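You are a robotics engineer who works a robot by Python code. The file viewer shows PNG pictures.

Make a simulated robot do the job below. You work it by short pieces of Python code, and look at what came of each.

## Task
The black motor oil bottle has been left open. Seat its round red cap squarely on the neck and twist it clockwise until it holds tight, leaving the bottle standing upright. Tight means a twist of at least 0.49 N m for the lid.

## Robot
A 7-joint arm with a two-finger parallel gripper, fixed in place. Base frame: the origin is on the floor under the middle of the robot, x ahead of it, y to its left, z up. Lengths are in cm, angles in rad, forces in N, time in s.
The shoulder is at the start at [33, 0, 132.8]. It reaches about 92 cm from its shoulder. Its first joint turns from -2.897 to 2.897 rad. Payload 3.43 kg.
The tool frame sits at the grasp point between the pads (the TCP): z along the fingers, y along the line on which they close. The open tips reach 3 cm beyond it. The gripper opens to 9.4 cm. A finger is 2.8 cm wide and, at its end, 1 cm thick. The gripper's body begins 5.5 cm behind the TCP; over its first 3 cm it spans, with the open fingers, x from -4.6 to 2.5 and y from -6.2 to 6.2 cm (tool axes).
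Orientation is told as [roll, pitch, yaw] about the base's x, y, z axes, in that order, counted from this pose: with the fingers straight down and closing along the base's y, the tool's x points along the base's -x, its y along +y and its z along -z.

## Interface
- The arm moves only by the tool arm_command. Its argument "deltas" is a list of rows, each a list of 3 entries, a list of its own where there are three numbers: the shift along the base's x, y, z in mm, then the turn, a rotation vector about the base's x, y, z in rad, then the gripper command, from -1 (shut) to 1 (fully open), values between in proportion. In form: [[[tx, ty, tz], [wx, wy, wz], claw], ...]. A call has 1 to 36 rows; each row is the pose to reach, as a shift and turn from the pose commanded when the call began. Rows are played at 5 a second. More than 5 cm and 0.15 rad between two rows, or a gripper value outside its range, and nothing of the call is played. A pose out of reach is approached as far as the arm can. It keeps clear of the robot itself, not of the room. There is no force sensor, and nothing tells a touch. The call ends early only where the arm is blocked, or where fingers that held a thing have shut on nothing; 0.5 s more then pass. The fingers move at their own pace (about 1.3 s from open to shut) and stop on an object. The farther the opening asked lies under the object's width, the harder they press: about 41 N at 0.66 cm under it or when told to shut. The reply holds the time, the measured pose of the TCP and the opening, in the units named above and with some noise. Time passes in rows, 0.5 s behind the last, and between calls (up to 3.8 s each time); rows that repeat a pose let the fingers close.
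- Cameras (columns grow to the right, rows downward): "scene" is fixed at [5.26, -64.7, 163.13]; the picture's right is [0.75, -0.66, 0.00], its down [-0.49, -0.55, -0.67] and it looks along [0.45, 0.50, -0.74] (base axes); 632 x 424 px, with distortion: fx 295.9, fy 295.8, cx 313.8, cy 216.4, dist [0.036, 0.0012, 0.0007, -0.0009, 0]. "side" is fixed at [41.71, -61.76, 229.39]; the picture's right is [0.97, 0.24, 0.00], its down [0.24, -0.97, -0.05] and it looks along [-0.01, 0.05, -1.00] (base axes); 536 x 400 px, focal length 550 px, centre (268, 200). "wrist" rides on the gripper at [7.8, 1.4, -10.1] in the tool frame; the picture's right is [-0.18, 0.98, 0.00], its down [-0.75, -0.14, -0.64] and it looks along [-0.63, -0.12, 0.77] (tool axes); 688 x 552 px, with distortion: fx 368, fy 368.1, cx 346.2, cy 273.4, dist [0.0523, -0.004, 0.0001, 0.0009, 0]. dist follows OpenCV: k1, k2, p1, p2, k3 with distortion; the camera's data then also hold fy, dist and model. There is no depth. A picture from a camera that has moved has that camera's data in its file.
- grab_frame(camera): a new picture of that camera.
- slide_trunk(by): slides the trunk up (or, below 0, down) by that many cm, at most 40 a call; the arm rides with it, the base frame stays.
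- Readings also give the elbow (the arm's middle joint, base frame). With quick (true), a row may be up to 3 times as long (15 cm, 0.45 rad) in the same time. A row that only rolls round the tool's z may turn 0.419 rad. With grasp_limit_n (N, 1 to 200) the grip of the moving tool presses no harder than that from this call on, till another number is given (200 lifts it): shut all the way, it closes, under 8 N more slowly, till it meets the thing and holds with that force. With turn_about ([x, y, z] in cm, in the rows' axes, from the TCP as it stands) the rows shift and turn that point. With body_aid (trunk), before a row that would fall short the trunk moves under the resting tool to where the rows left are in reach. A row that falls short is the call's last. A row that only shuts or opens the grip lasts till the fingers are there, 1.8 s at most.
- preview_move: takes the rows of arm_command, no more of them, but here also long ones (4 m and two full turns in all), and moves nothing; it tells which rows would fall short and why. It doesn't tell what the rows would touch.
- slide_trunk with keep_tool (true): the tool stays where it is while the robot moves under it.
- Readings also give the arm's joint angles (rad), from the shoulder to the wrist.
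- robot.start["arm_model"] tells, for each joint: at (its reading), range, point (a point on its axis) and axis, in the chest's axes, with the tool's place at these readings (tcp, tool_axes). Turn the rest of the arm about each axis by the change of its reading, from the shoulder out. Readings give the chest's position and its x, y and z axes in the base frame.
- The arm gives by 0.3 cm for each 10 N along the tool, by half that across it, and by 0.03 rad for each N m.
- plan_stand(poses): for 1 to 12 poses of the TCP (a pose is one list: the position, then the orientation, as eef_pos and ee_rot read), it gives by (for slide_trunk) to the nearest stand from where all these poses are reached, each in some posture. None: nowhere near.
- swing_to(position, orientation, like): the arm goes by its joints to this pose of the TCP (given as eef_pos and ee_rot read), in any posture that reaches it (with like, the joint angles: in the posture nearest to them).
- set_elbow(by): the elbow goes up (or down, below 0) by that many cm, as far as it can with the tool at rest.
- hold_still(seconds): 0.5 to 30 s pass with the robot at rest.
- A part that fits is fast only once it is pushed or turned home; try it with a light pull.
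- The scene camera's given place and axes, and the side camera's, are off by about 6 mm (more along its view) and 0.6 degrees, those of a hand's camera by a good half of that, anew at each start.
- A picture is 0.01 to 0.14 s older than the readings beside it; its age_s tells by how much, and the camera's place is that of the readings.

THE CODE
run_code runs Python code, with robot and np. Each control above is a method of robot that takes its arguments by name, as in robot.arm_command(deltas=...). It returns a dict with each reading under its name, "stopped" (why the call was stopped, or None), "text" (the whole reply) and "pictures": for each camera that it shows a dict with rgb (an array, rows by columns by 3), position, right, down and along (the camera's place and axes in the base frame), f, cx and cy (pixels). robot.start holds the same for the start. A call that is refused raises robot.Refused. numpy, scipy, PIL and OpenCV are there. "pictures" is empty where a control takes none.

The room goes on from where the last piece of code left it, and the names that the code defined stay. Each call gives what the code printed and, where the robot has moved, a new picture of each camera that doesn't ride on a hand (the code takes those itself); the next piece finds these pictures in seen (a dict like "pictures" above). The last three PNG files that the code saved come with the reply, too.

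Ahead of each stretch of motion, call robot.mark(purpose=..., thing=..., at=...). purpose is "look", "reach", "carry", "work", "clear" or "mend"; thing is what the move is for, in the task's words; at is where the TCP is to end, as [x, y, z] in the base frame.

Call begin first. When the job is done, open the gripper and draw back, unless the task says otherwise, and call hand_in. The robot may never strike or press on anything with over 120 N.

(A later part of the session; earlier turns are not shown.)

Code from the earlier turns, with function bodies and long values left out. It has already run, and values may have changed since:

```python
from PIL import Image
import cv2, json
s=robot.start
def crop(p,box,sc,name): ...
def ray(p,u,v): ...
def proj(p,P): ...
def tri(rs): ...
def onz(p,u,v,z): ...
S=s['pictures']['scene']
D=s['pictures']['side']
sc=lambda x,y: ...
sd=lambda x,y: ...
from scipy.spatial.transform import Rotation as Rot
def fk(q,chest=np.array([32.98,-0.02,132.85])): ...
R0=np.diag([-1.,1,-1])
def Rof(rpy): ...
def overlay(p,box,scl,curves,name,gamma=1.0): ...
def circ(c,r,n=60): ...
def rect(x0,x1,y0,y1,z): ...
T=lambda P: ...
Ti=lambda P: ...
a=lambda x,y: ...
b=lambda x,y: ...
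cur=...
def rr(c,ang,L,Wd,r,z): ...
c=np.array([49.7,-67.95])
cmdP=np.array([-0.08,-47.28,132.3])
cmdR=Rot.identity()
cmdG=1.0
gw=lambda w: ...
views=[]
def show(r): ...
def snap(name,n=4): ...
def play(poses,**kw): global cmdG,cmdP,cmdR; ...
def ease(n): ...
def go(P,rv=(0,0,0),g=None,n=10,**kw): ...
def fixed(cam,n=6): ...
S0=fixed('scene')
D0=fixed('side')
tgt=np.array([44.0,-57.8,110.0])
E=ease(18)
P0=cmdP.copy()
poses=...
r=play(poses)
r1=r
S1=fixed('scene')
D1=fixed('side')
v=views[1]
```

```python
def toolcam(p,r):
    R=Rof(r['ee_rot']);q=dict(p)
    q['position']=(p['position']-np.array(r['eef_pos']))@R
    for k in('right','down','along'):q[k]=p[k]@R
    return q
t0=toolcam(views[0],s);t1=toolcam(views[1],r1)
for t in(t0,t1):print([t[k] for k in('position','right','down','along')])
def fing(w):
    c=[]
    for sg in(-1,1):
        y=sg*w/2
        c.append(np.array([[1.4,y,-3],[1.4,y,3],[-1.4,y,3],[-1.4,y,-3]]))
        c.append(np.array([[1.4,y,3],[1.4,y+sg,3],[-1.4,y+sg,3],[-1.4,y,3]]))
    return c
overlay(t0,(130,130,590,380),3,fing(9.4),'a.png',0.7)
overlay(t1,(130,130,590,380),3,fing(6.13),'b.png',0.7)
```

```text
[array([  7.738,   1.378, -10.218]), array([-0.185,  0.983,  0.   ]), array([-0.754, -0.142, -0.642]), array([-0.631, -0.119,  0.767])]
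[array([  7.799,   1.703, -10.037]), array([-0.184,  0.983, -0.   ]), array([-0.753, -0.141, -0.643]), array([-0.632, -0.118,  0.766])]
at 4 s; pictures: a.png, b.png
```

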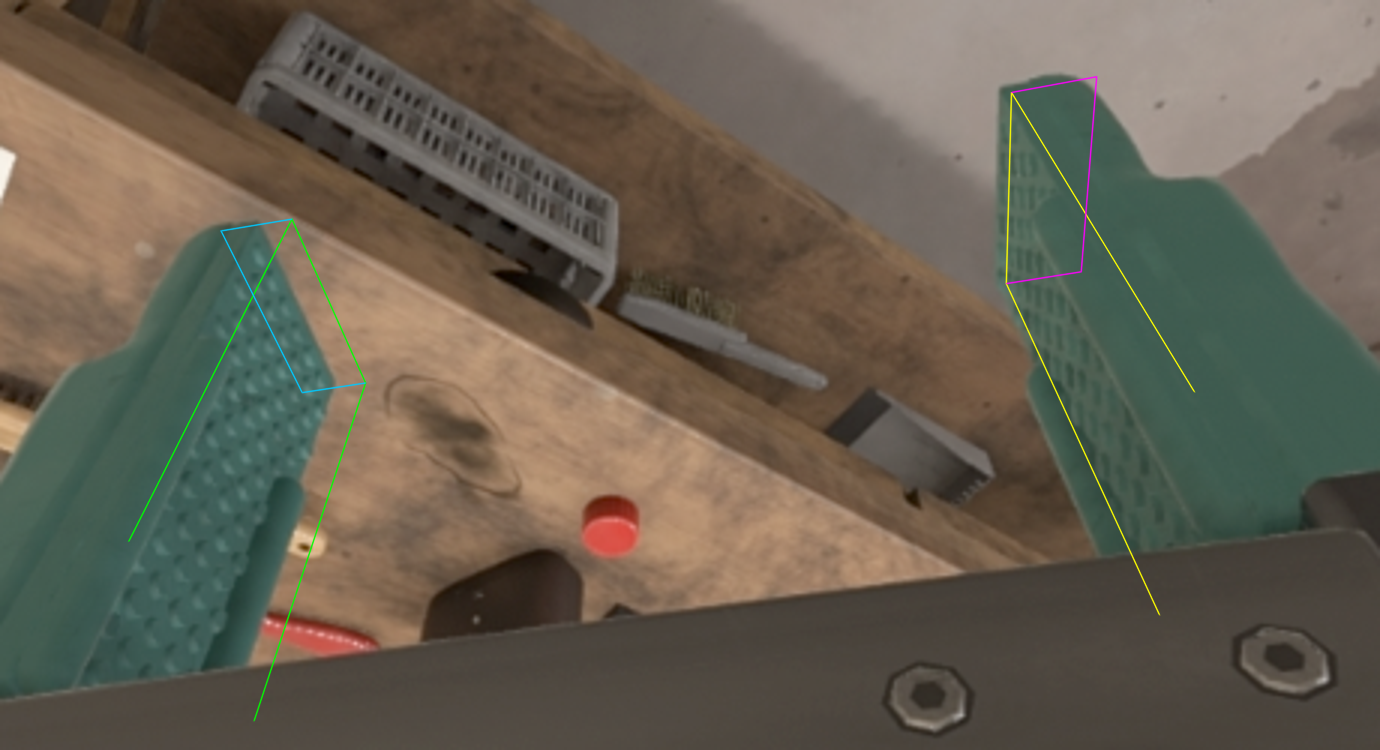

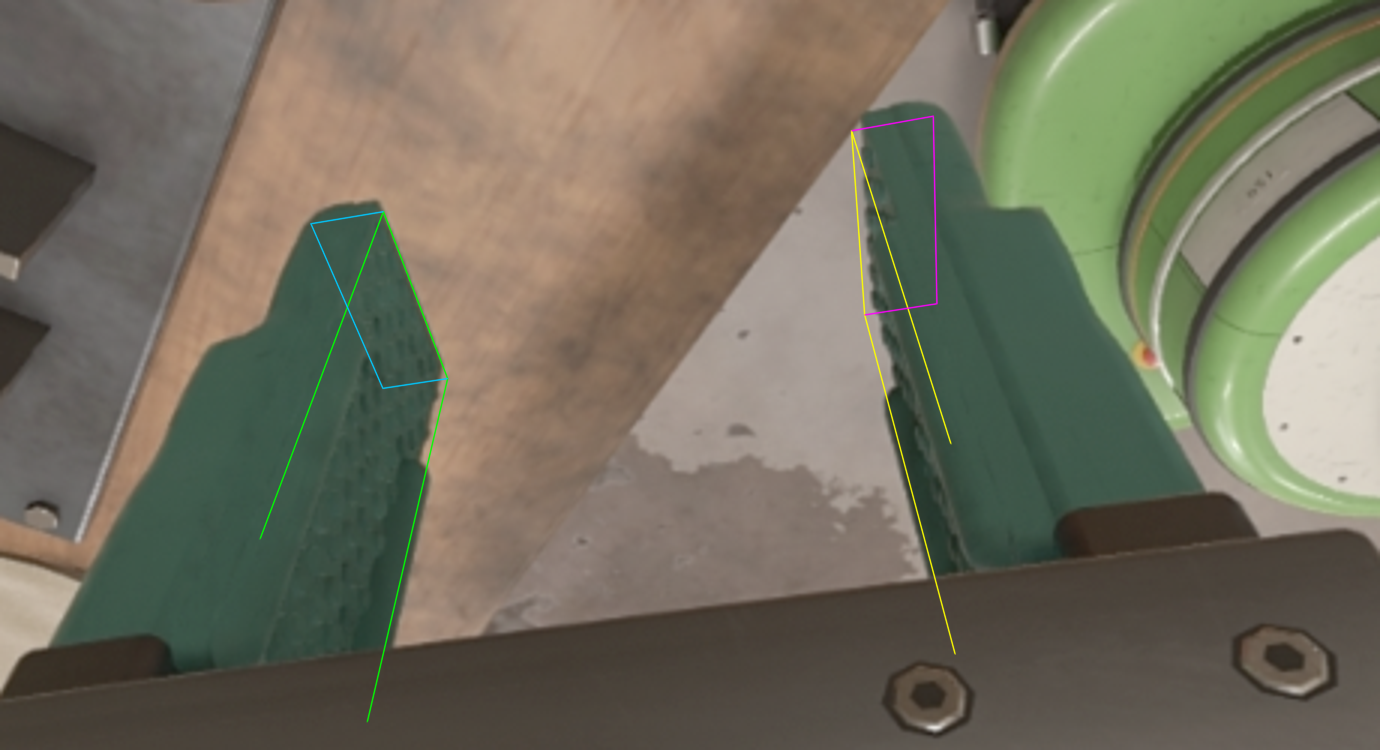

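```python
for p,rr_ in((views[0],s),(views[1],r1)):
    print(p['position']-Rof(rr_['ee_rot'])@np.array([7.8,1.4,-10.1]),rr_['eef_pos'],fk(rr_['joint angles'],np.array([33,0,132.85]))[0])
Rc=np.array([[-0.1845,0.9828,0],[-0.7535,-0.1414,-0.6422],[-0.6312,-0.1185,0.7665]]).T
u_,_,vt=np.linalg.svd(Rc);Rc=u_@vt
def wcam(p,P,R,he=np.array([7.8,1.66,-10.1,0,0,0])):
    q=dict(p);q['position']=np.array(P)+R@he[:3];M=R@Rot.from_rotvec(he[3:]).as_matrix()@Rc
    q['right'],q['down'],q['along']=M.T;return q
c0=wcam(views[0],[-0.07,-47.28,132.33],Rof([0,0,0.0005]))
c1=wcam(views[1],[44.01,-57.83,109.95],Rof([0.001,0,1.5]))
print(tri([ray(c1,344.6,92.3),ray(c0,333.2,308.6)]))
def ortho(p,z,x0=20,x1=70,y0=-80,y1=-35,res=0.1):
    X,Y=np.meshgrid(np.arange(x0,x1,res),np.arange(y1,y0,-res))
    uv=proj(p,np.c_[X.ravel(),Y.ravel(),np.full(X.size,z)]).astype(np.float32)
    return cv2.remap(p['rgb'],uv[:,0].reshape(X.shape),uv[:,1].reshape(X.shape),cv2.INTER_CUBIC)
z=88.2
Image.fromarray(np.vstack([np.hstack([ortho(c0,z),ortho(c1,z)]),np.hstack([ortho(S0,z),ortho(D0,z)])])).save('a.png')
P=tri([ray(c1,344.6,92.3),ray(c0,333.2,308.6)])[0]
cur=[circ(P,1.88),circ(P-[0,0,1.9],1.88)]
overlay(c1,(300,40,400,140),8,cur,'b.png');overlay(c0,(313,285,353,325),20,cur,'c.png')
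```

```text
[ -0.059 -47.282 132.348] [-0.12, -47.26, 132.23] [ -0.049 -47.282 132.37 ]
[ 43.838 -57.867 109.877] [44.14, -57.89, 109.94] [ 44.084 -57.782 109.869]
(array([ 43.877, -58.119,  89.957]), [0.1430699598299946, 0.14306995982999768])
at 4 s; pictures: a.png, b.png, c.png
```

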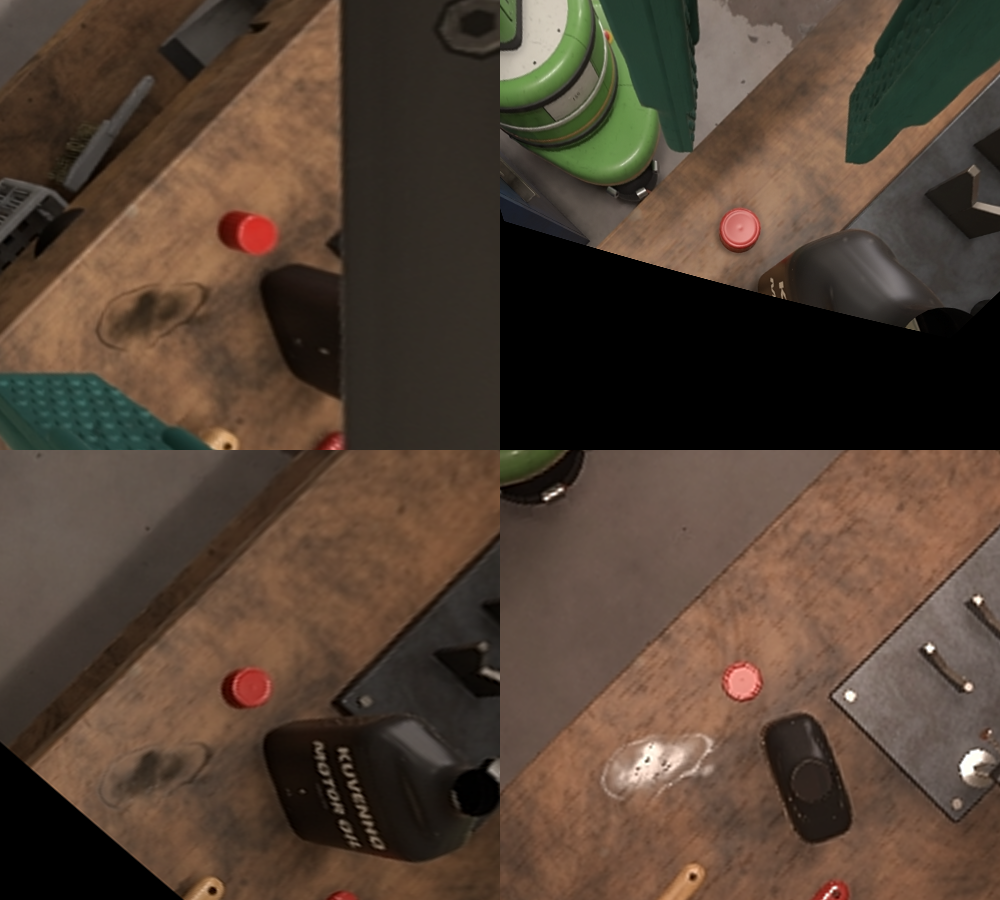

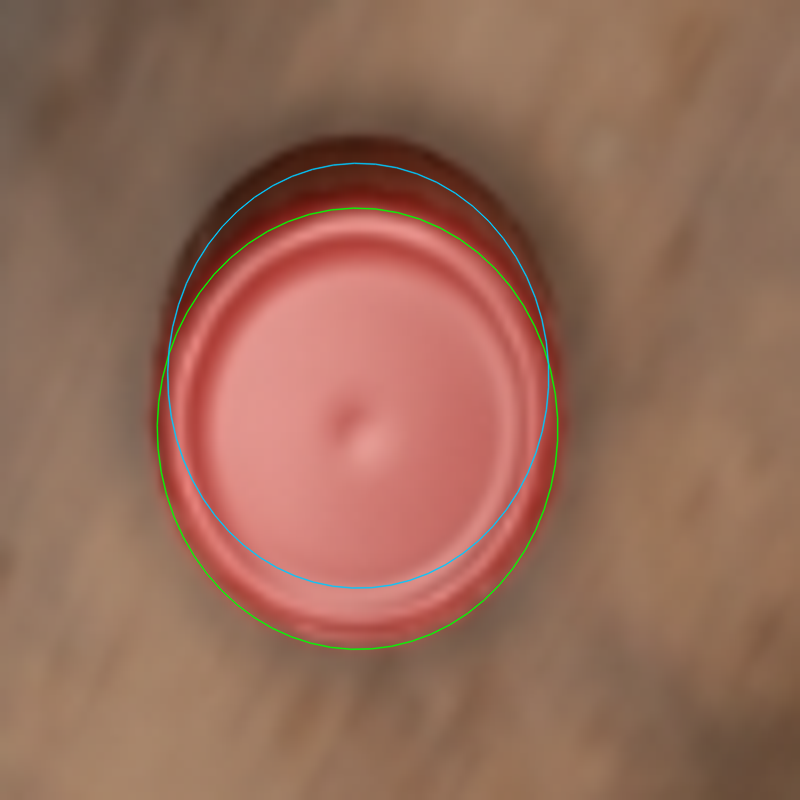

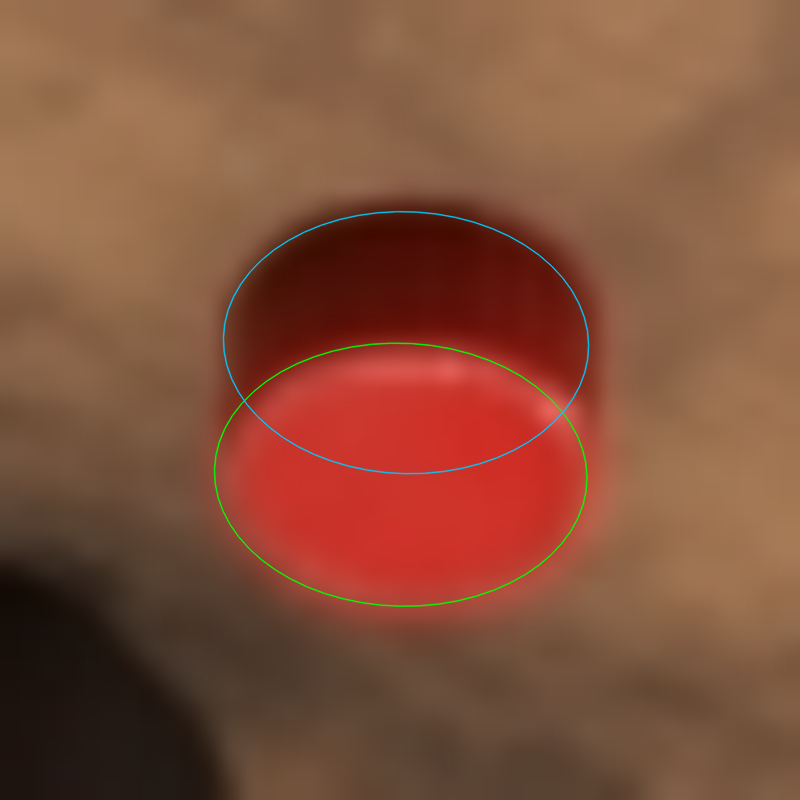

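```python
robot.mark(purpose='reach',thing='red cap',at=[43.95,-58.3,91.5])
tgt=np.array([43.95,-58.15,96.5]);P0=cmdP.copy()
r2=play([(P0+(tgt-P0)*e,np.array([0,0,0.2])*min(1,e*1.4),cmdG) for e in ease(8)])
v=snap('w2.png')
def poses_of(p,r):
    print('cam',p['position']-Rof(r['ee_rot'])@np.array([7.8,1.4,-10.1]),'read',r['eef_pos'],'fk',fk(r['joint angles'],np.array(r['chest position']))[0],'cmd',cmdP)
poses_of(v,r2)
S2=fixed('scene');crop(S2,(380,220,550,380),6,'a.png')
```

```text
{'stopped': None, 'time_s': 6.0, 'eef_pos': [43.95, -58.3, 96.55], 'ee_rot': [-0.001, -0.002, 1.697], 'gripper_width': 6.13, 'joint angles': [0.763, 1.435, 1.85, 1.489, 1.686, 1.286, -0.843], 'elbow': [57.12, -27.76, 126.95], 'chest position': [33.0, -0.03, 132.9]}
cam [ 43.945 -58.195  96.657] read [43.95, -58.3, 96.55] fk [ 43.993 -58.243  96.626] cmd [ 43.95 -58.15  96.5 ]
at 6 s; pictures: scene, side, w2.png, a.png
```

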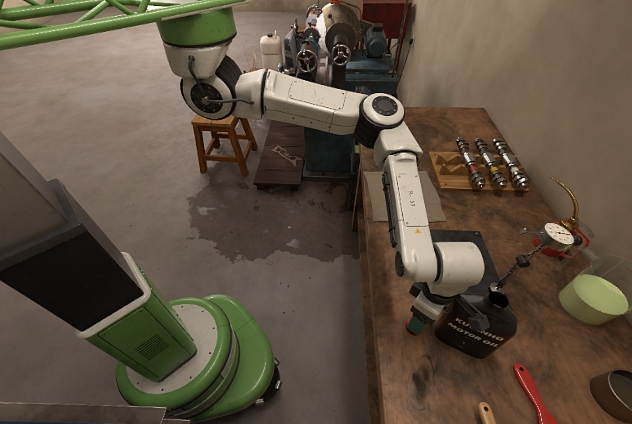

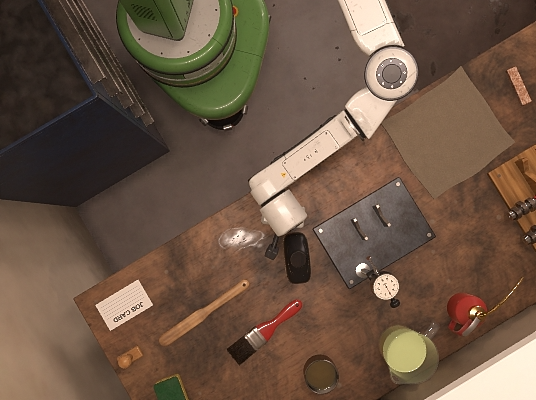

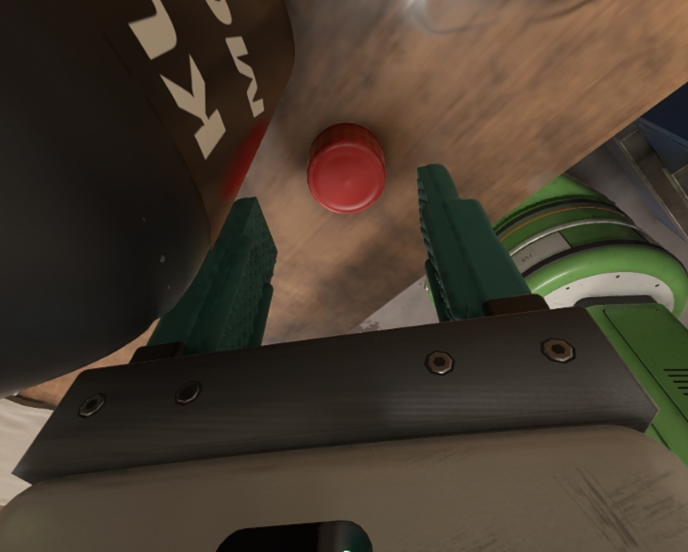

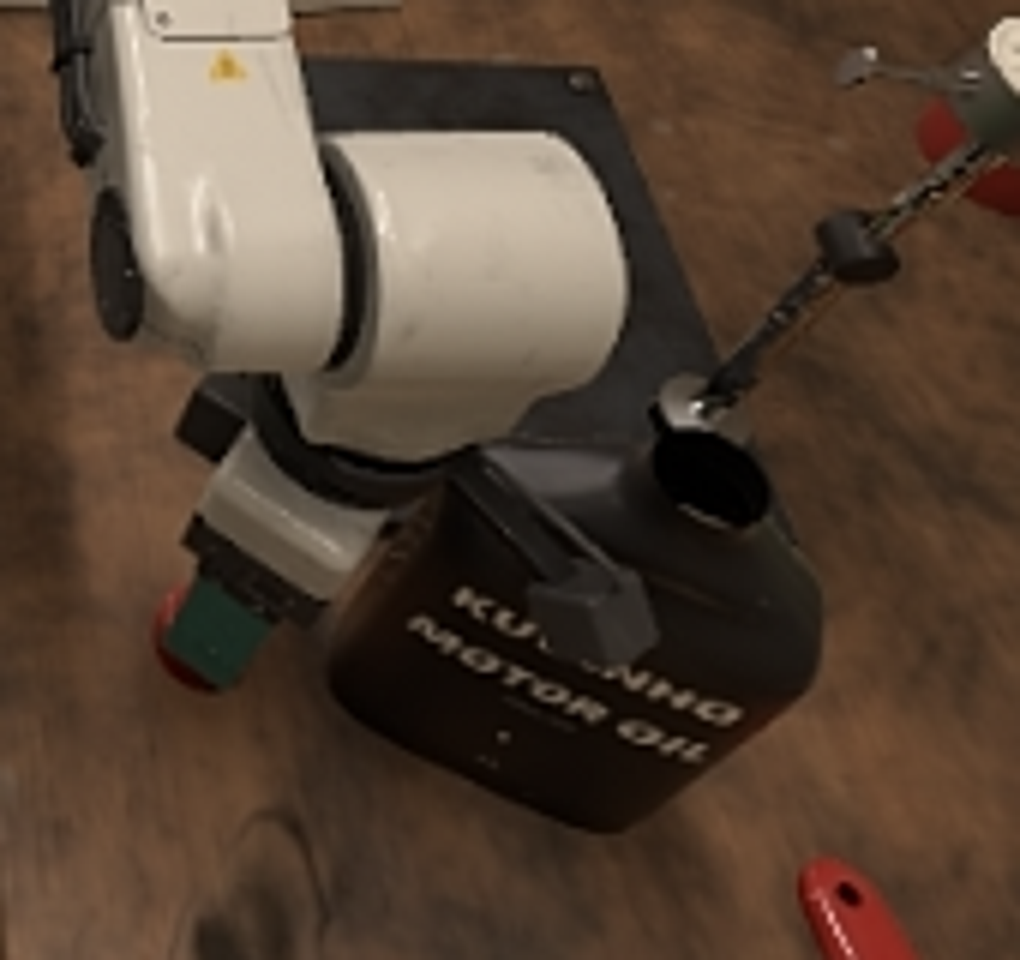

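```python
from scipy.optimize import least_squares
from scipy.ndimage import map_coordinates,gaussian_filter
from scipy.spatial import ConvexHull
def redness(p):
    a=p['rgb'].astype(float);return (a[...,0]-a[...,1])/(a[...,0]+a[...,1]+10)
def outline(p,c,r0,r1,angs=None,img=None):
    m=redness(p) if img is None else img;pts=[]
    for t in (np.linspace(0,2*np.pi,48,endpoint=False) if angs is None else angs):
        rs=np.arange(r0,r1,.1);x=c[0]+rs*np.cos(t);y=c[1]+rs*np.sin(t)
        pr=map_coordinates(m,[y,x],order=3);g=np.gradient(gaussian_filter(pr,5));i=np.argmin(g);pts.append([x[i],y[i]])
    return np.array(pts)
O=[outline(views[0],(333.2,305),6,14),outline(views[1],(344.5,88.5),22,37),outline(views[2],(346,168),34,52)]
def hulld(uv,pts):
    h=ConvexHull(uv);return (pts@h.equations[:,:2].T+h.equations[:,2]).max(1)
def capm(c,r,h): return np.vstack([circ(c,r-0.15,90),circ(np.array(c)-[0,0,0.15],r,90),circ(np.array(c)-[0,0,h],r,90)])
PS=[([-0.07,-47.28,132.33],[0,0,0.0005]),([44.02,-57.84,109.92],[0.001,0,1.5]),([43.96,-58.22,96.6],[-0.0005,-0.001,1.698])]
he=np.array([7.8,1.66,-10.1,0,0,0])
C=[wcam(views[i],PS[i][0],Rof(PS[i][1]),he) for i in range(3)]
for idx in([0,1,2],[1,2]):
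    f=least_squares(lambda x:np.concatenate([hulld(proj(C[i],capm(x[:3],x[3],x[4])),O[i]) for i in idx]),[44,-58.3,90,2,2],loss='soft_l1',f_scale=.5)
    print(f.x,np.std(f.fun))
x=f.x
overlay(C[2],(290,110,410,230),8,[circ(x[:3],x[3]-.15),circ(x[:3]-[0,0,x[4]],x[3]),circ(x[:3],.05)],'a.png',.7)
crop(views[0],(180,140,520,300),4,'b.png');crop(views[2],(180,140,520,300),4,'c.png')
```

```text
[ 43.808 -58.229  90.145   1.909   2.211] 1.228771597313979
[ 43.8   -58.251  90.206   1.898   2.271] 1.3924489836768705
at 6 s; pictures: a.png, b.png, c.png
```

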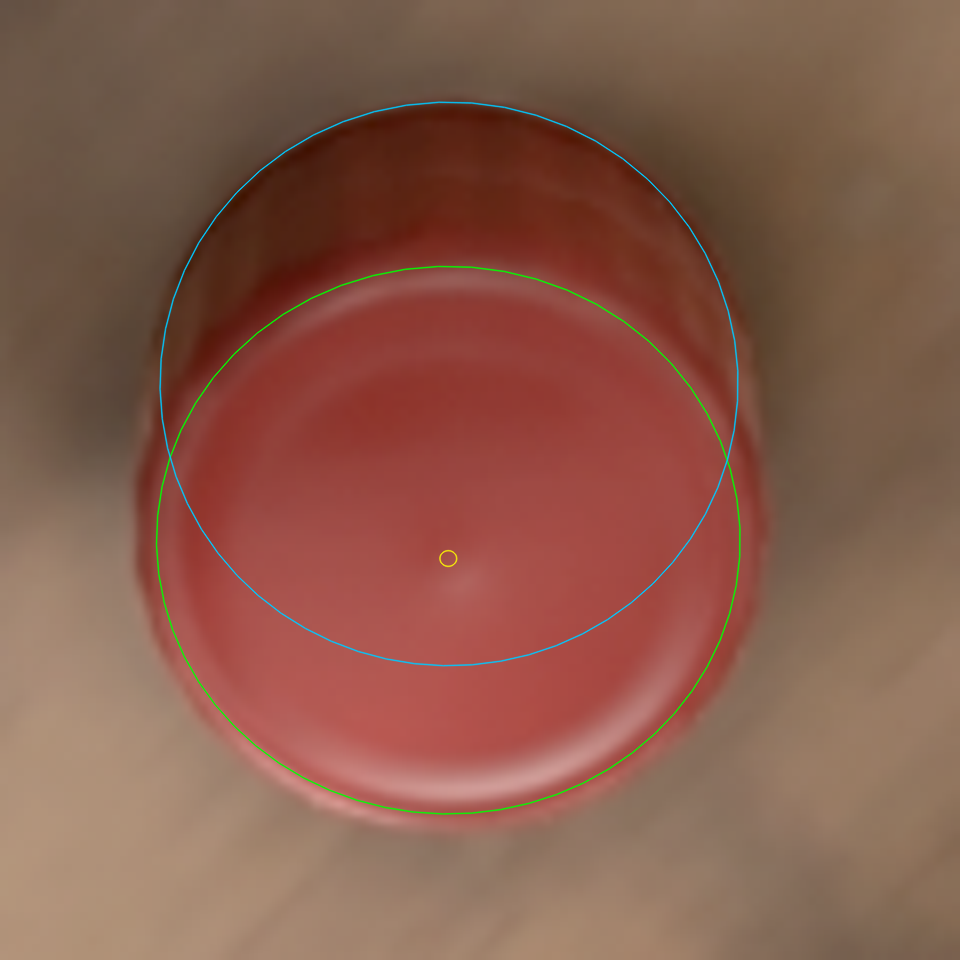

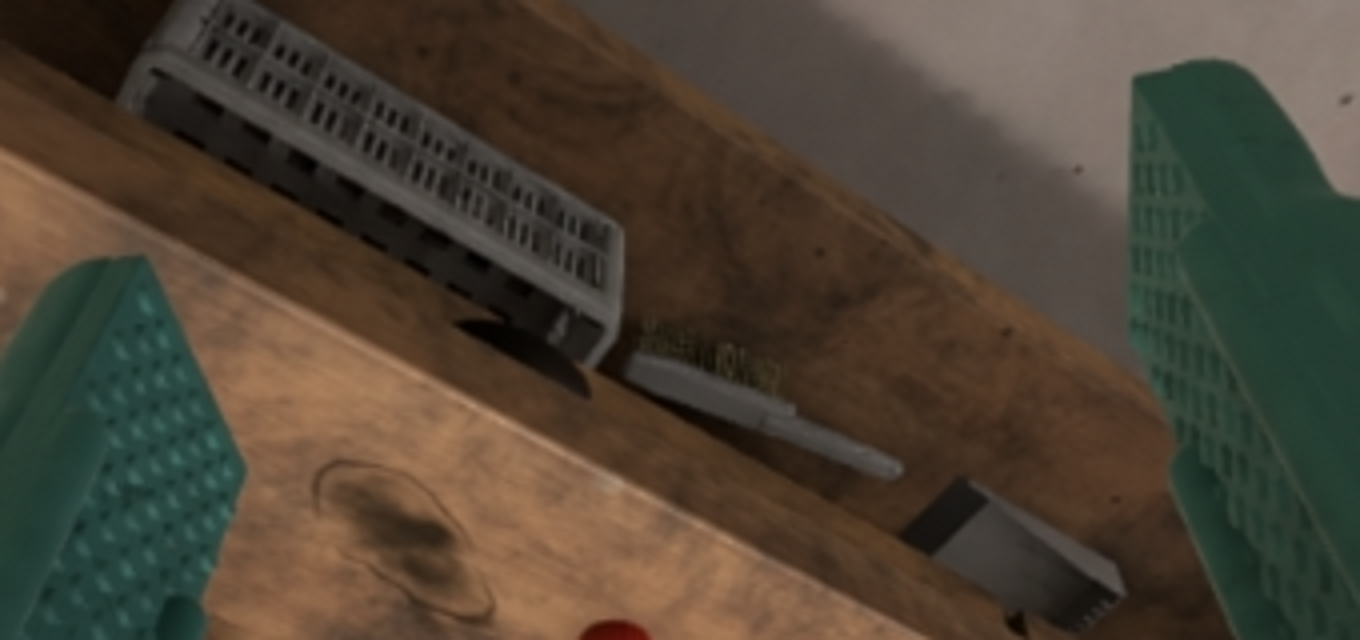

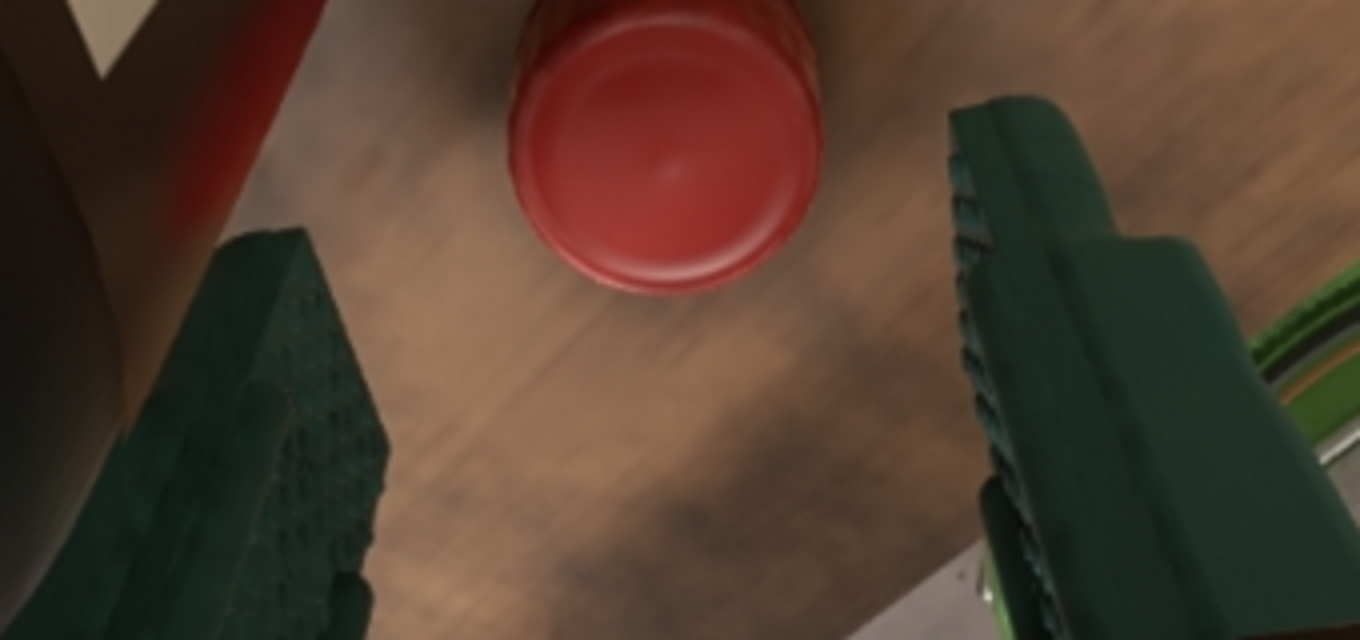

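```python
q4=lambda x,y:(180+(x+.5)/4-.5,140+(y+.5)/4-.5)
FP=[(1,-1,9.4,q4(143,256)),(-1,-1,9.4,q4(246,470)),(1,1,9.4,q4(1134,76)),(-1,1,9.4,q4(1128,328)),(1,-1,6.13,q4(304,229)),(-1,-1,6.13,q4(390,447)),(1,1,6.13,q4(951,112))]
def dark_c(p,u,v,r=6):
    g=p['rgb'].astype(float).mean(2)
    for _ in range(5):
        Y,X=np.mgrid[int(v)-r-2:int(v)+r+3,int(u)-r-2:int(u)+r+3];m=(X-u)**2+(Y-v)**2<r*r
        gg=g[Y,X];th=(np.percentile(gg[m],10)+np.percentile(gg[m],90))/2
        w=np.clip(th-gg,0,None)*m;u=(w*X).sum()/w.sum();v=(w*Y).sum()/w.sum()
    return u,v
SC=np.array([dark_c(views[1],*q,r=8) for q in[(92,405),(188,393),(439,362),(558,349)]]);print(SC)
def he_res(he,e):
    c=wcam(views[0],[0,0,0],np.eye(3),he)
    pts=np.array([[sx*(1.4+e[0]),sy*(w/2+e[1]),3+e[2]] for sx,sy,w,_ in FP])
    a=(proj(c,pts)-np.array([q[3] for q in FP])).ravel()/0.7
    b=(proj(c,[[e[3],y,e[4]] for y in(-e[5],-e[6],e[6],e[5])])-SC).ravel()/0.7
    return np.r_[a,b,(he[:3]-[7.8,1.4,-10.1])/0.25,he[3:]/0.005,e[:3]/[.05,.1,.05],(e[3]-2.2)/.3]
def res(x):
    he=x[:6];e=x[6:13];cp=x[13:18];dp=x[18:].reshape(3,6)
    out=[he_res(he,e),(dp/[.05,.05,.05,.001,.001,.001]).ravel()]
    for i in range(3):
        c=wcam(views[i],np.array(PS[i][0])+dp[i,:3],Rof(np.array(PS[i][1])+dp[i,3:]),he)
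        out.append(hulld(proj(c,capm(cp[:3],cp[3],cp[4])),O[i])/1.0)
    return np.concatenate(out)
x0=np.r_[he,0,0,0,2.2,-6.2,3.9,2.2,43.8,-58.2,90.1,1.9,2.2,np.zeros(18)]
f=least_squares(res,x0,loss='soft_l1');x=f.x
print(x[:3],x[3:6]*1000,x[6:13],x[13:18]);print(he_res(x[:6],x[6:13]))
print(np.sqrt(np.diag(np.linalg.inv(f.jac.T@f.jac)))[:18])
he1=x[:6].copy();e1=x[6:13].copy();cap1=x[13:18].copy()
```

```text
[[ 90.836 403.353]
 [186.957 391.114]
 [438.989 361.324]
 [557.606 348.677]]
[  7.525   1.615 -10.04 ] [-2.532  1.772  2.984] [-0.046  0.085 -0.002  2.425 -6.366  3.951  2.169] [ 43.81  -58.061  90.236   1.889   2.201]
[ 0.549 -0.338  0.149 -0.124 -0.273  0.622  0.248  0.45  -0.3   -0.448
 -0.462  0.117  0.086 -0.128  0.187  0.32  -0.105 -0.043 -0.109 -0.214
  0.106 -0.02  -1.098  0.86   0.242 -0.506  0.354  0.597 -0.921  0.848
 -0.046  0.749]
[0.087 0.041 0.136 0.002 0.002 0.002 0.019 0.044 0.049 0.066 0.105 0.073
 0.041 0.051 0.081 0.198 0.019 0.09 ]
at 6 s; pictures: none, as the robot has not moved
```

```python
tgt=np.array([43.8,-58.0,91.5]);P0=cmdP.copy()
robot.mark(purpose='reach',thing='red cap',at=list(map(float,tgt)))
r3=play([(P0+(tgt-P0)*e,np.zeros(3),cmdG) for e in ease(5)]+[(tgt,np.zeros(3),-1)])
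v=snap('w3.png');poses_of(v,r3)
S3=fixed('scene');crop(S3,(380,220,550,380),6,'a.png')
```

```text
{'stopped': None, 'time_s': 8.6, 'eef_pos': [43.77, -58.02, 91.5], 'ee_rot': [-0.001, -0.002, 1.697], 'gripper_width': 3.82, 'joint angles': [0.789, 1.361, 1.899, 1.419, 1.738, 1.223, -0.829], 'elbow': [56.08, -28.18, 124.11], 'chest position': [33.0, -0.02, 132.9]}
cam [ 43.635 -58.065  91.657] read [43.77, -58.02, 91.5] fk [ 43.819 -58.009  91.624] cmd [ 43.8 -58.   91.5]
at 9 s; pictures: scene, side, w3.png, a.png
```

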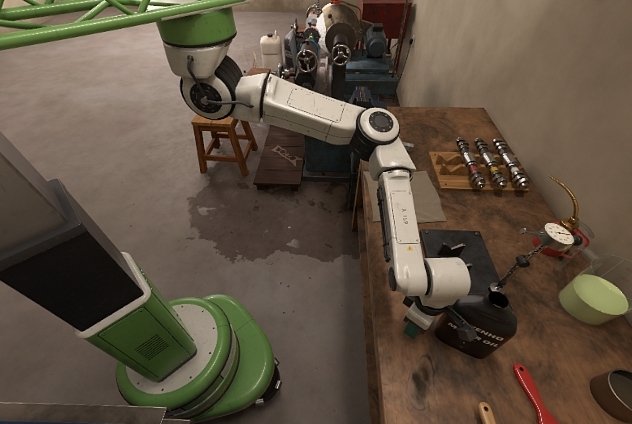

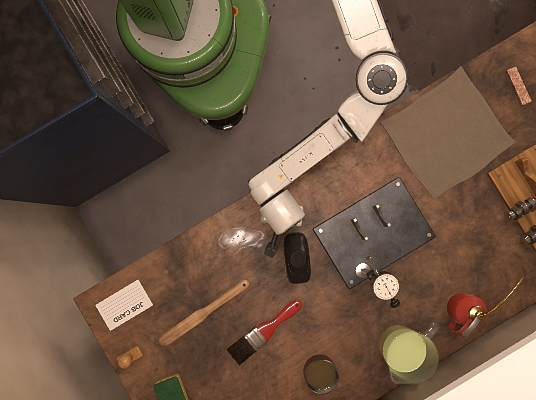

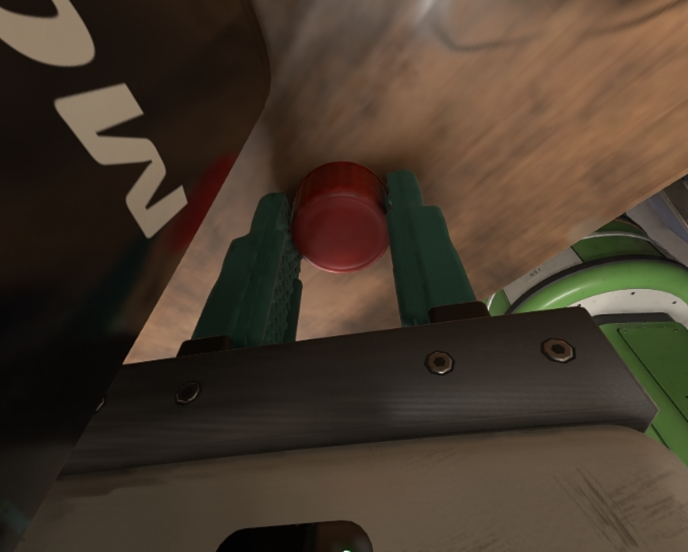

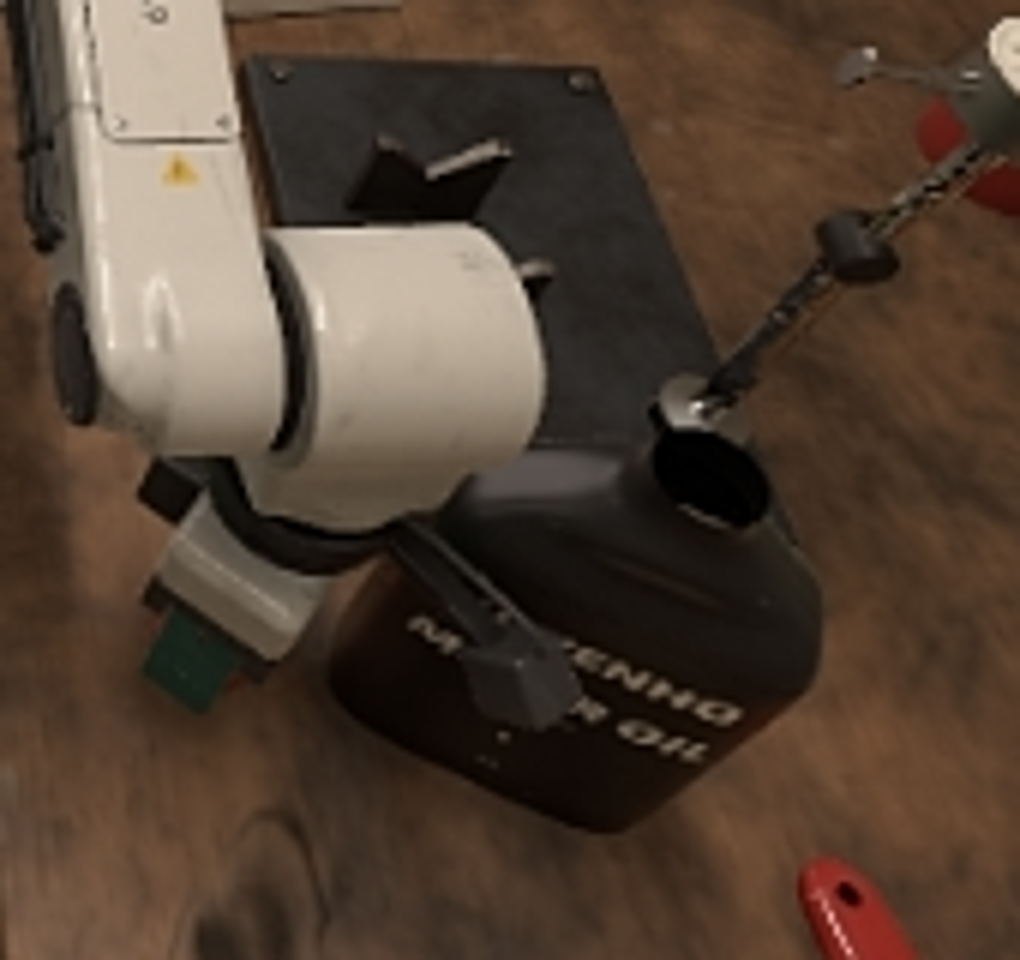

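```python
tgt=np.array([49.4,-67.5,120.5]);P0=cmdP.copy()
ss=lambda t:(lambda u:u*u*(3-2*u))(np.clip(t,0,1))
N=21;poses=[]
for i in range(1,N+1):
    z=P0[2]+(tgt[2]-P0[2])*ss(i/15)
    xy=P0[:2]+(tgt-P0)[:2]*ss((i-10)/11)+np.array([-0.4,0.5])*np.sin(np.pi*min(i/14,1))
    poses.append((np.r_[xy,z],np.array([0,0,1.3*ss((i-7)/14)]),-1))
for p in poses:print(p[0],round(p[1][2],2))
pv=robot.preview_move(deltas=[[list(map(float,(P-cmdP)*10)),list(map(float,rv)),g] for P,rv,g in poses]);print(pv['text'])
if 'every row' in pv['text']:
    robot.mark(purpose='carry',thing='red cap',at=[49.4,-67.5,111.5])
    r4=play(poses)
    v=snap('w4.png');poses_of(v,r4)
```

```text
[ 43.711 -57.889  91.869] 0.0
[ 43.626 -57.783  92.909] 0.0
[ 43.551 -57.688  94.516] 0.0
[ 43.487 -57.609  96.587] 0.0
[ 43.44  -57.55   99.019] 0.0
[ 43.41  -57.513 101.708] 0.0
[ 43.4   -57.5   104.552] 0.0
[ 43.41  -57.513 107.448] 0.02
[ 43.44  -57.55  110.292] 0.07
[ 43.487 -57.609 112.981] 0.15
[ 43.681 -57.91  115.413] 0.26
[ 44.115 -58.611 117.484] 0.38
[ 44.733 -59.623 119.091] 0.51
[ 45.483 -60.855 120.131] 0.65
[ 46.219 -62.104 120.5  ] 0.79
[ 46.981 -63.396 120.5  ] 0.92
[ 47.717 -64.645 120.5  ] 1.04
[ 48.378 -65.766 120.5  ] 1.15
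[ 48.912 -66.672 120.5  ] 1.23
[ 49.27  -67.279 120.5  ] 1.28
[ 49.4 -67.5 120.5] 1.3
every row is in reach
{'stopped': None, 'time_s': 13.3, 'eef_pos': [49.46, -67.38, 120.55], 'ee_rot': [0.006, 0.006, 2.995], 'gripper_width': 3.82, 'joint angles': [1.011, 1.744, 1.658, 0.864, 1.389, 1.614, -1.724], 'elbow': [49.3, -32.97, 138.57], 'chest position': [33.07, 0.01, 132.66]}
cam [ 49.289 -67.485 120.485] read [49.46, -67.38, 120.55] fk [ 49.396 -67.441 120.539] cmd [ 49.4 -67.5 120.5]
at 13 s; pictures: scene, side, w4.png
```

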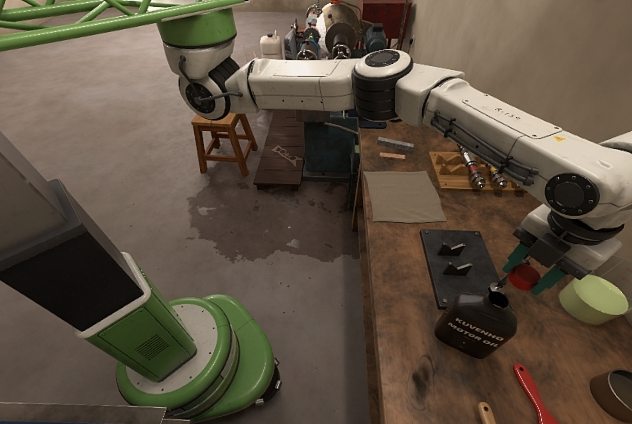

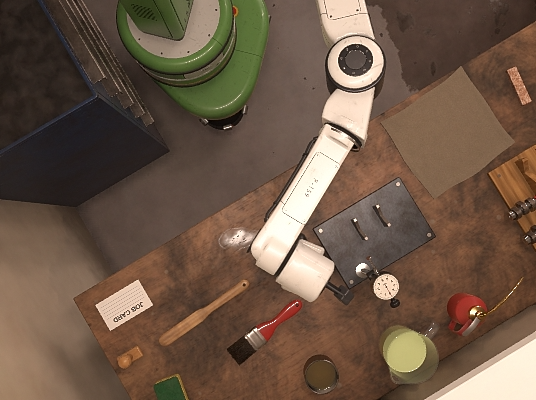

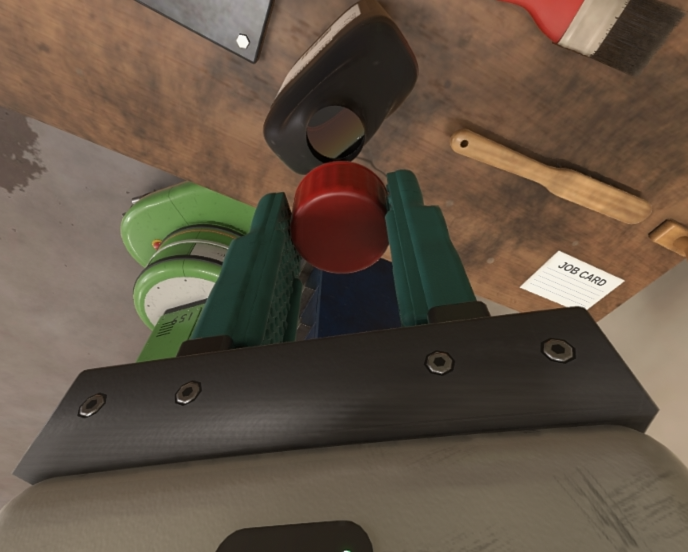

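```python
PS+= [([43.77,-58.03,91.58],[-0.001,-0.002,1.697]),([49.39,-67.44,120.52],[0.005,0.005,2.995])]
c4=wcam(views[4],PS[4][0],Rof(PS[4][1]),he1)
Rf=fk(r4['joint angles'])[1];print(Rot.from_matrix(Rf@R0).as_euler('xyz'),r4['chest axes'])
Rcam=np.array([views[4][k] for k in('right','down','along')]).T@Rc.T;print(Rot.from_matrix(Rcam@R0).as_euler('xyz'))
overlay(c4,(285,80,385,180),10,[],'a.png',.5)
ct=wcam(views[4],[0,0,0],np.eye(3),he1)
overlay(ct,(280,150,410,280),8,[circ([0,0,1.34],1.74),circ([0,0,3.54],1.89)],'b.png',.6)
overlay(views[1],(0,0,100,80),10,[],'c.png',.5)
print(onz(c4,335,134,109.5),tri([ray(c4,335,134),ray(S0,*sc(651,298))]))
```

```text
[0.004 0.006 2.994] [[1.0, 0.0, -0.0001], [0.0, 1.0, 0.0002], [0.0001, -0.0002, 1.0]]
[0.004 0.006 2.995]
[ 49.905 -67.229 109.5  ] (array([ 49.872, -67.614, 109.569]), [0.37885811005149633, 0.37885811005148734])
at 13 s; pictures: a.png, b.png, c.png
```

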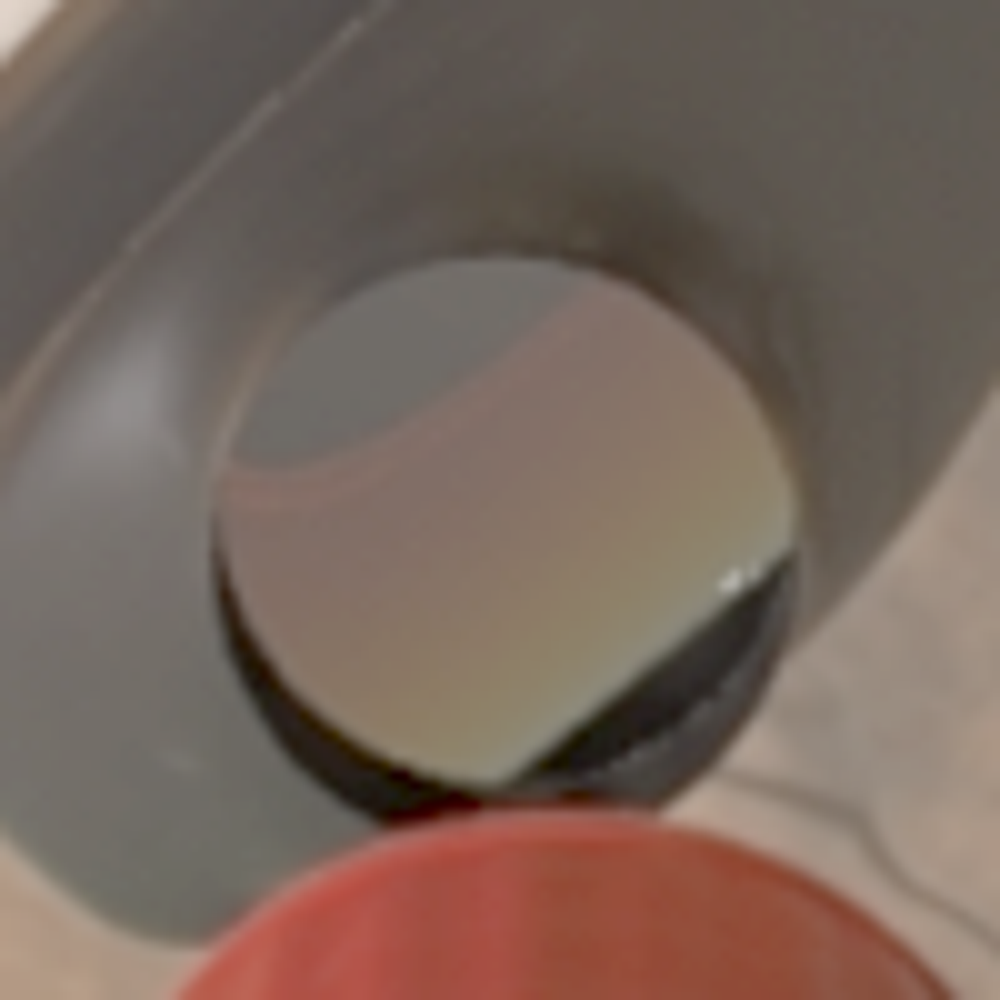

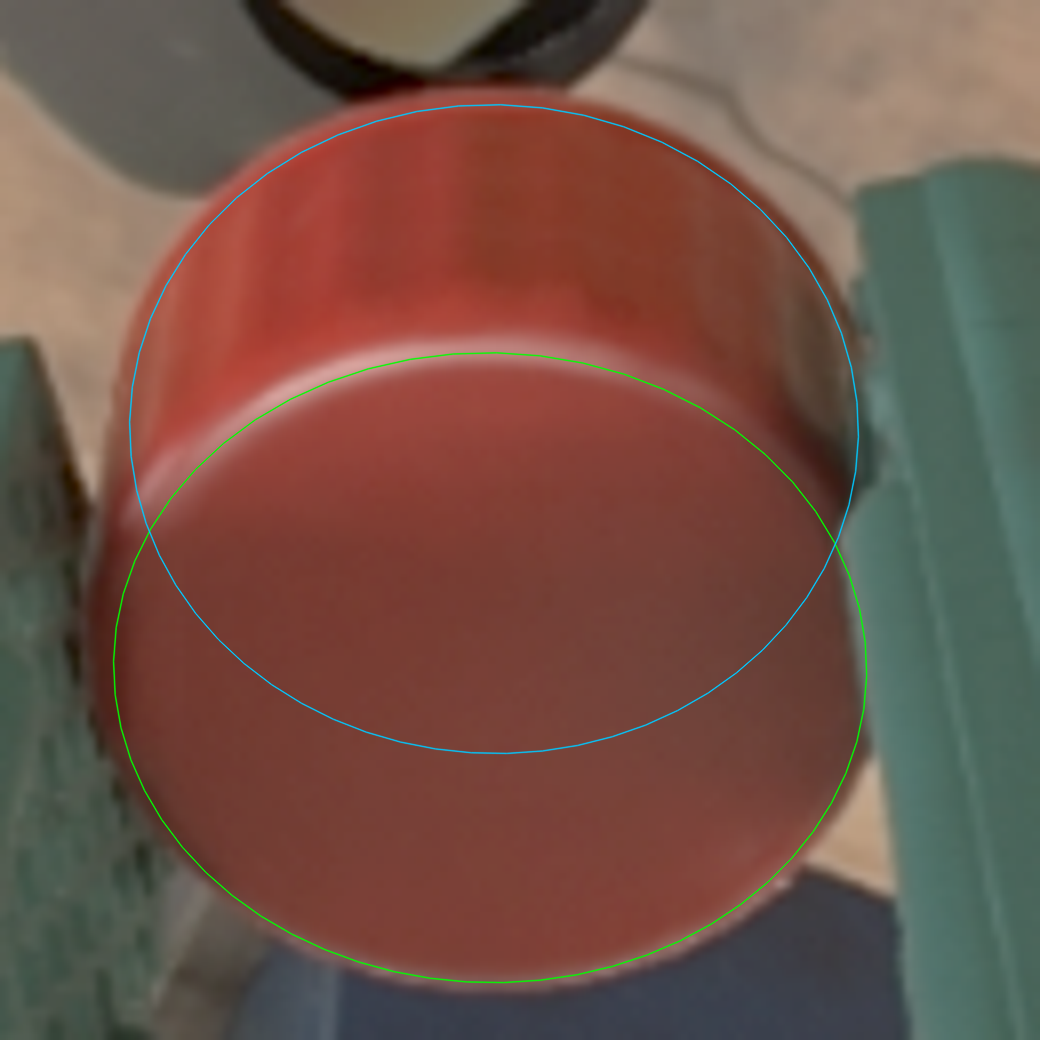

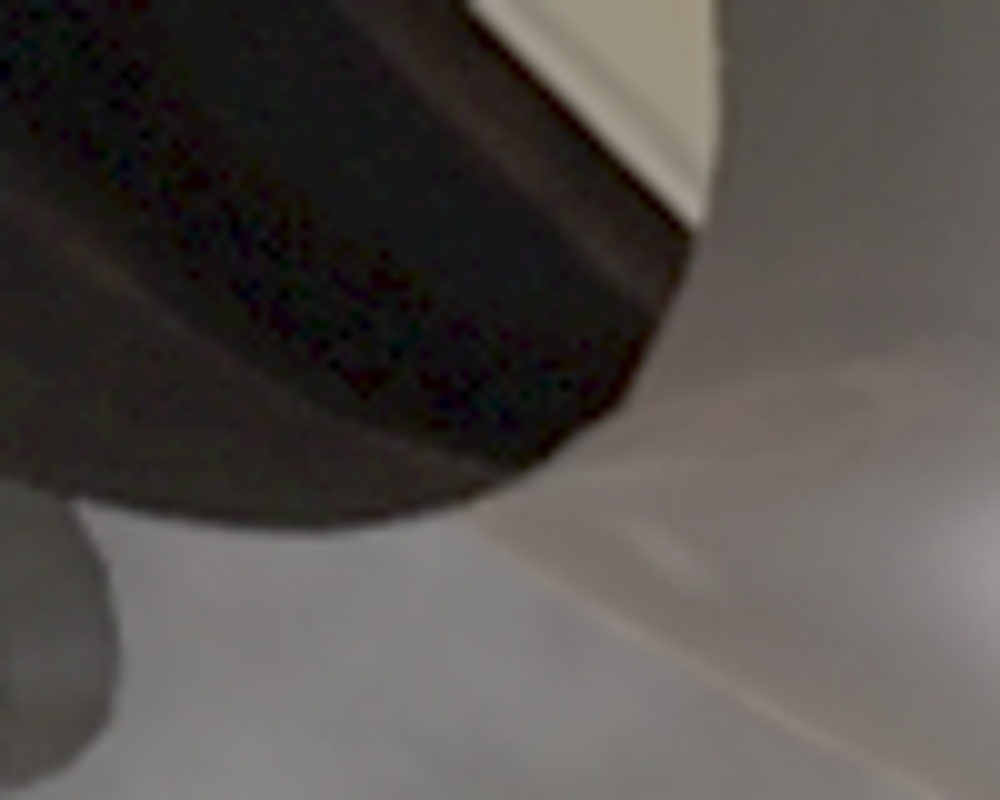

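```python
cv=lambda pts,x0,y0,k:(np.array(pts,float)+.5)/k-.5+[x0,y0]
N4=cv([(212,540),(228,455),(270,372),(330,305),(410,268),(490,256),(580,270),(660,310),(730,375),(782,455),(800,545),(788,655),(750,730),(700,785),(370,820),(300,762),(250,695),(222,620)],285,80,10)
N1=cv([(720,20),(722,90),(712,180),(690,260),(657,330),(620,400),(550,455),(480,498),(400,522),(310,532),(200,522),(100,503)],0,0,10)
c1=wcam(views[1],PS[1][0],Rof(PS[1][1]),he1)
f=least_squares(lambda x:np.r_[hulld(proj(c4,circ(x[:3],x[3],180)),N4),hulld(proj(c1,circ(x[:3],x[3],180)),N1)/2],[49.8,-67.3,109.5,1.7]);print(f.x,f.fun)
nk=f.x
```

```text
[ 49.592 -67.086 109.007   1.715] [-0.719 -0.707 -0.477  0.236  0.056 -0.034 -0.181 -0.345 -0.29   0.383
  0.293  0.392  0.125 -0.124 -0.652 -1.065 -0.971 -0.98  -0.127 -0.042
 -0.055 -0.106 -0.138  0.425  0.244  0.568  0.669  0.753  0.63   0.696]
at 13 s; pictures: none, as the robot has not moved
```

```python
robot.mark(purpose='carry',thing='red cap',at=[49.65,-67.2,111.5])
r5=go([49.65,-67.2,115.2],(0,0,1.05),n=11)
v=snap('w5.png');poses_of(v,r5)
def est(p,r):
    ch=np.array(r['chest position']);Pf,Rf,_=fk(r['joint angles'],ch)
    Rcam=np.array([p[k] for k in('right','down','along')]).T@Rc.T
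    R=Rot.from_matrix([Rf,Rcam,Rof(r['ee_rot'])]).mean().as_matrix()
    P=np.mean([Pf,r['eef_pos'],p['position']-R@np.array([7.8,1.45,-10.1])],0)
    return P,Rot.from_matrix(R@R0).as_euler('xyz')
PS.append(est(v,r5));print(PS[-1])
c5=wcam(v,PS[5][0],Rof(PS[5][1]),he1)
overlay(c5,(280,100,410,220),8,[],'a.png',.5)
S5=fixed('scene');overlay(S5,(460,250,550,330),11,[],'b.png',.6)
```

```text
{'stopped': None, 'time_s': 15.7, 'eef_pos': [49.69, -67.19, 115.08], 'ee_rot': [0.0, 0.004, -2.236], 'gripper_width': 3.82, 'joint angles': [0.988, 1.7, 1.745, 0.913, 1.363, 1.515, -2.789], 'elbow': [50.23, -32.94, 136.84], 'chest position': [33.07, 0.01, 132.65]}
cam [ 49.699 -67.271 115.299] read [49.69, -67.19, 115.08] fk [ 49.819 -67.185 115.215] cmd [ 49.65 -67.2  115.2 ]
(array([ 49.722, -67.21 , 115.201]), array([ 0.001,  0.003, -2.236]))
at 16 s; pictures: scene, side, w5.png, a.png, b.png
```

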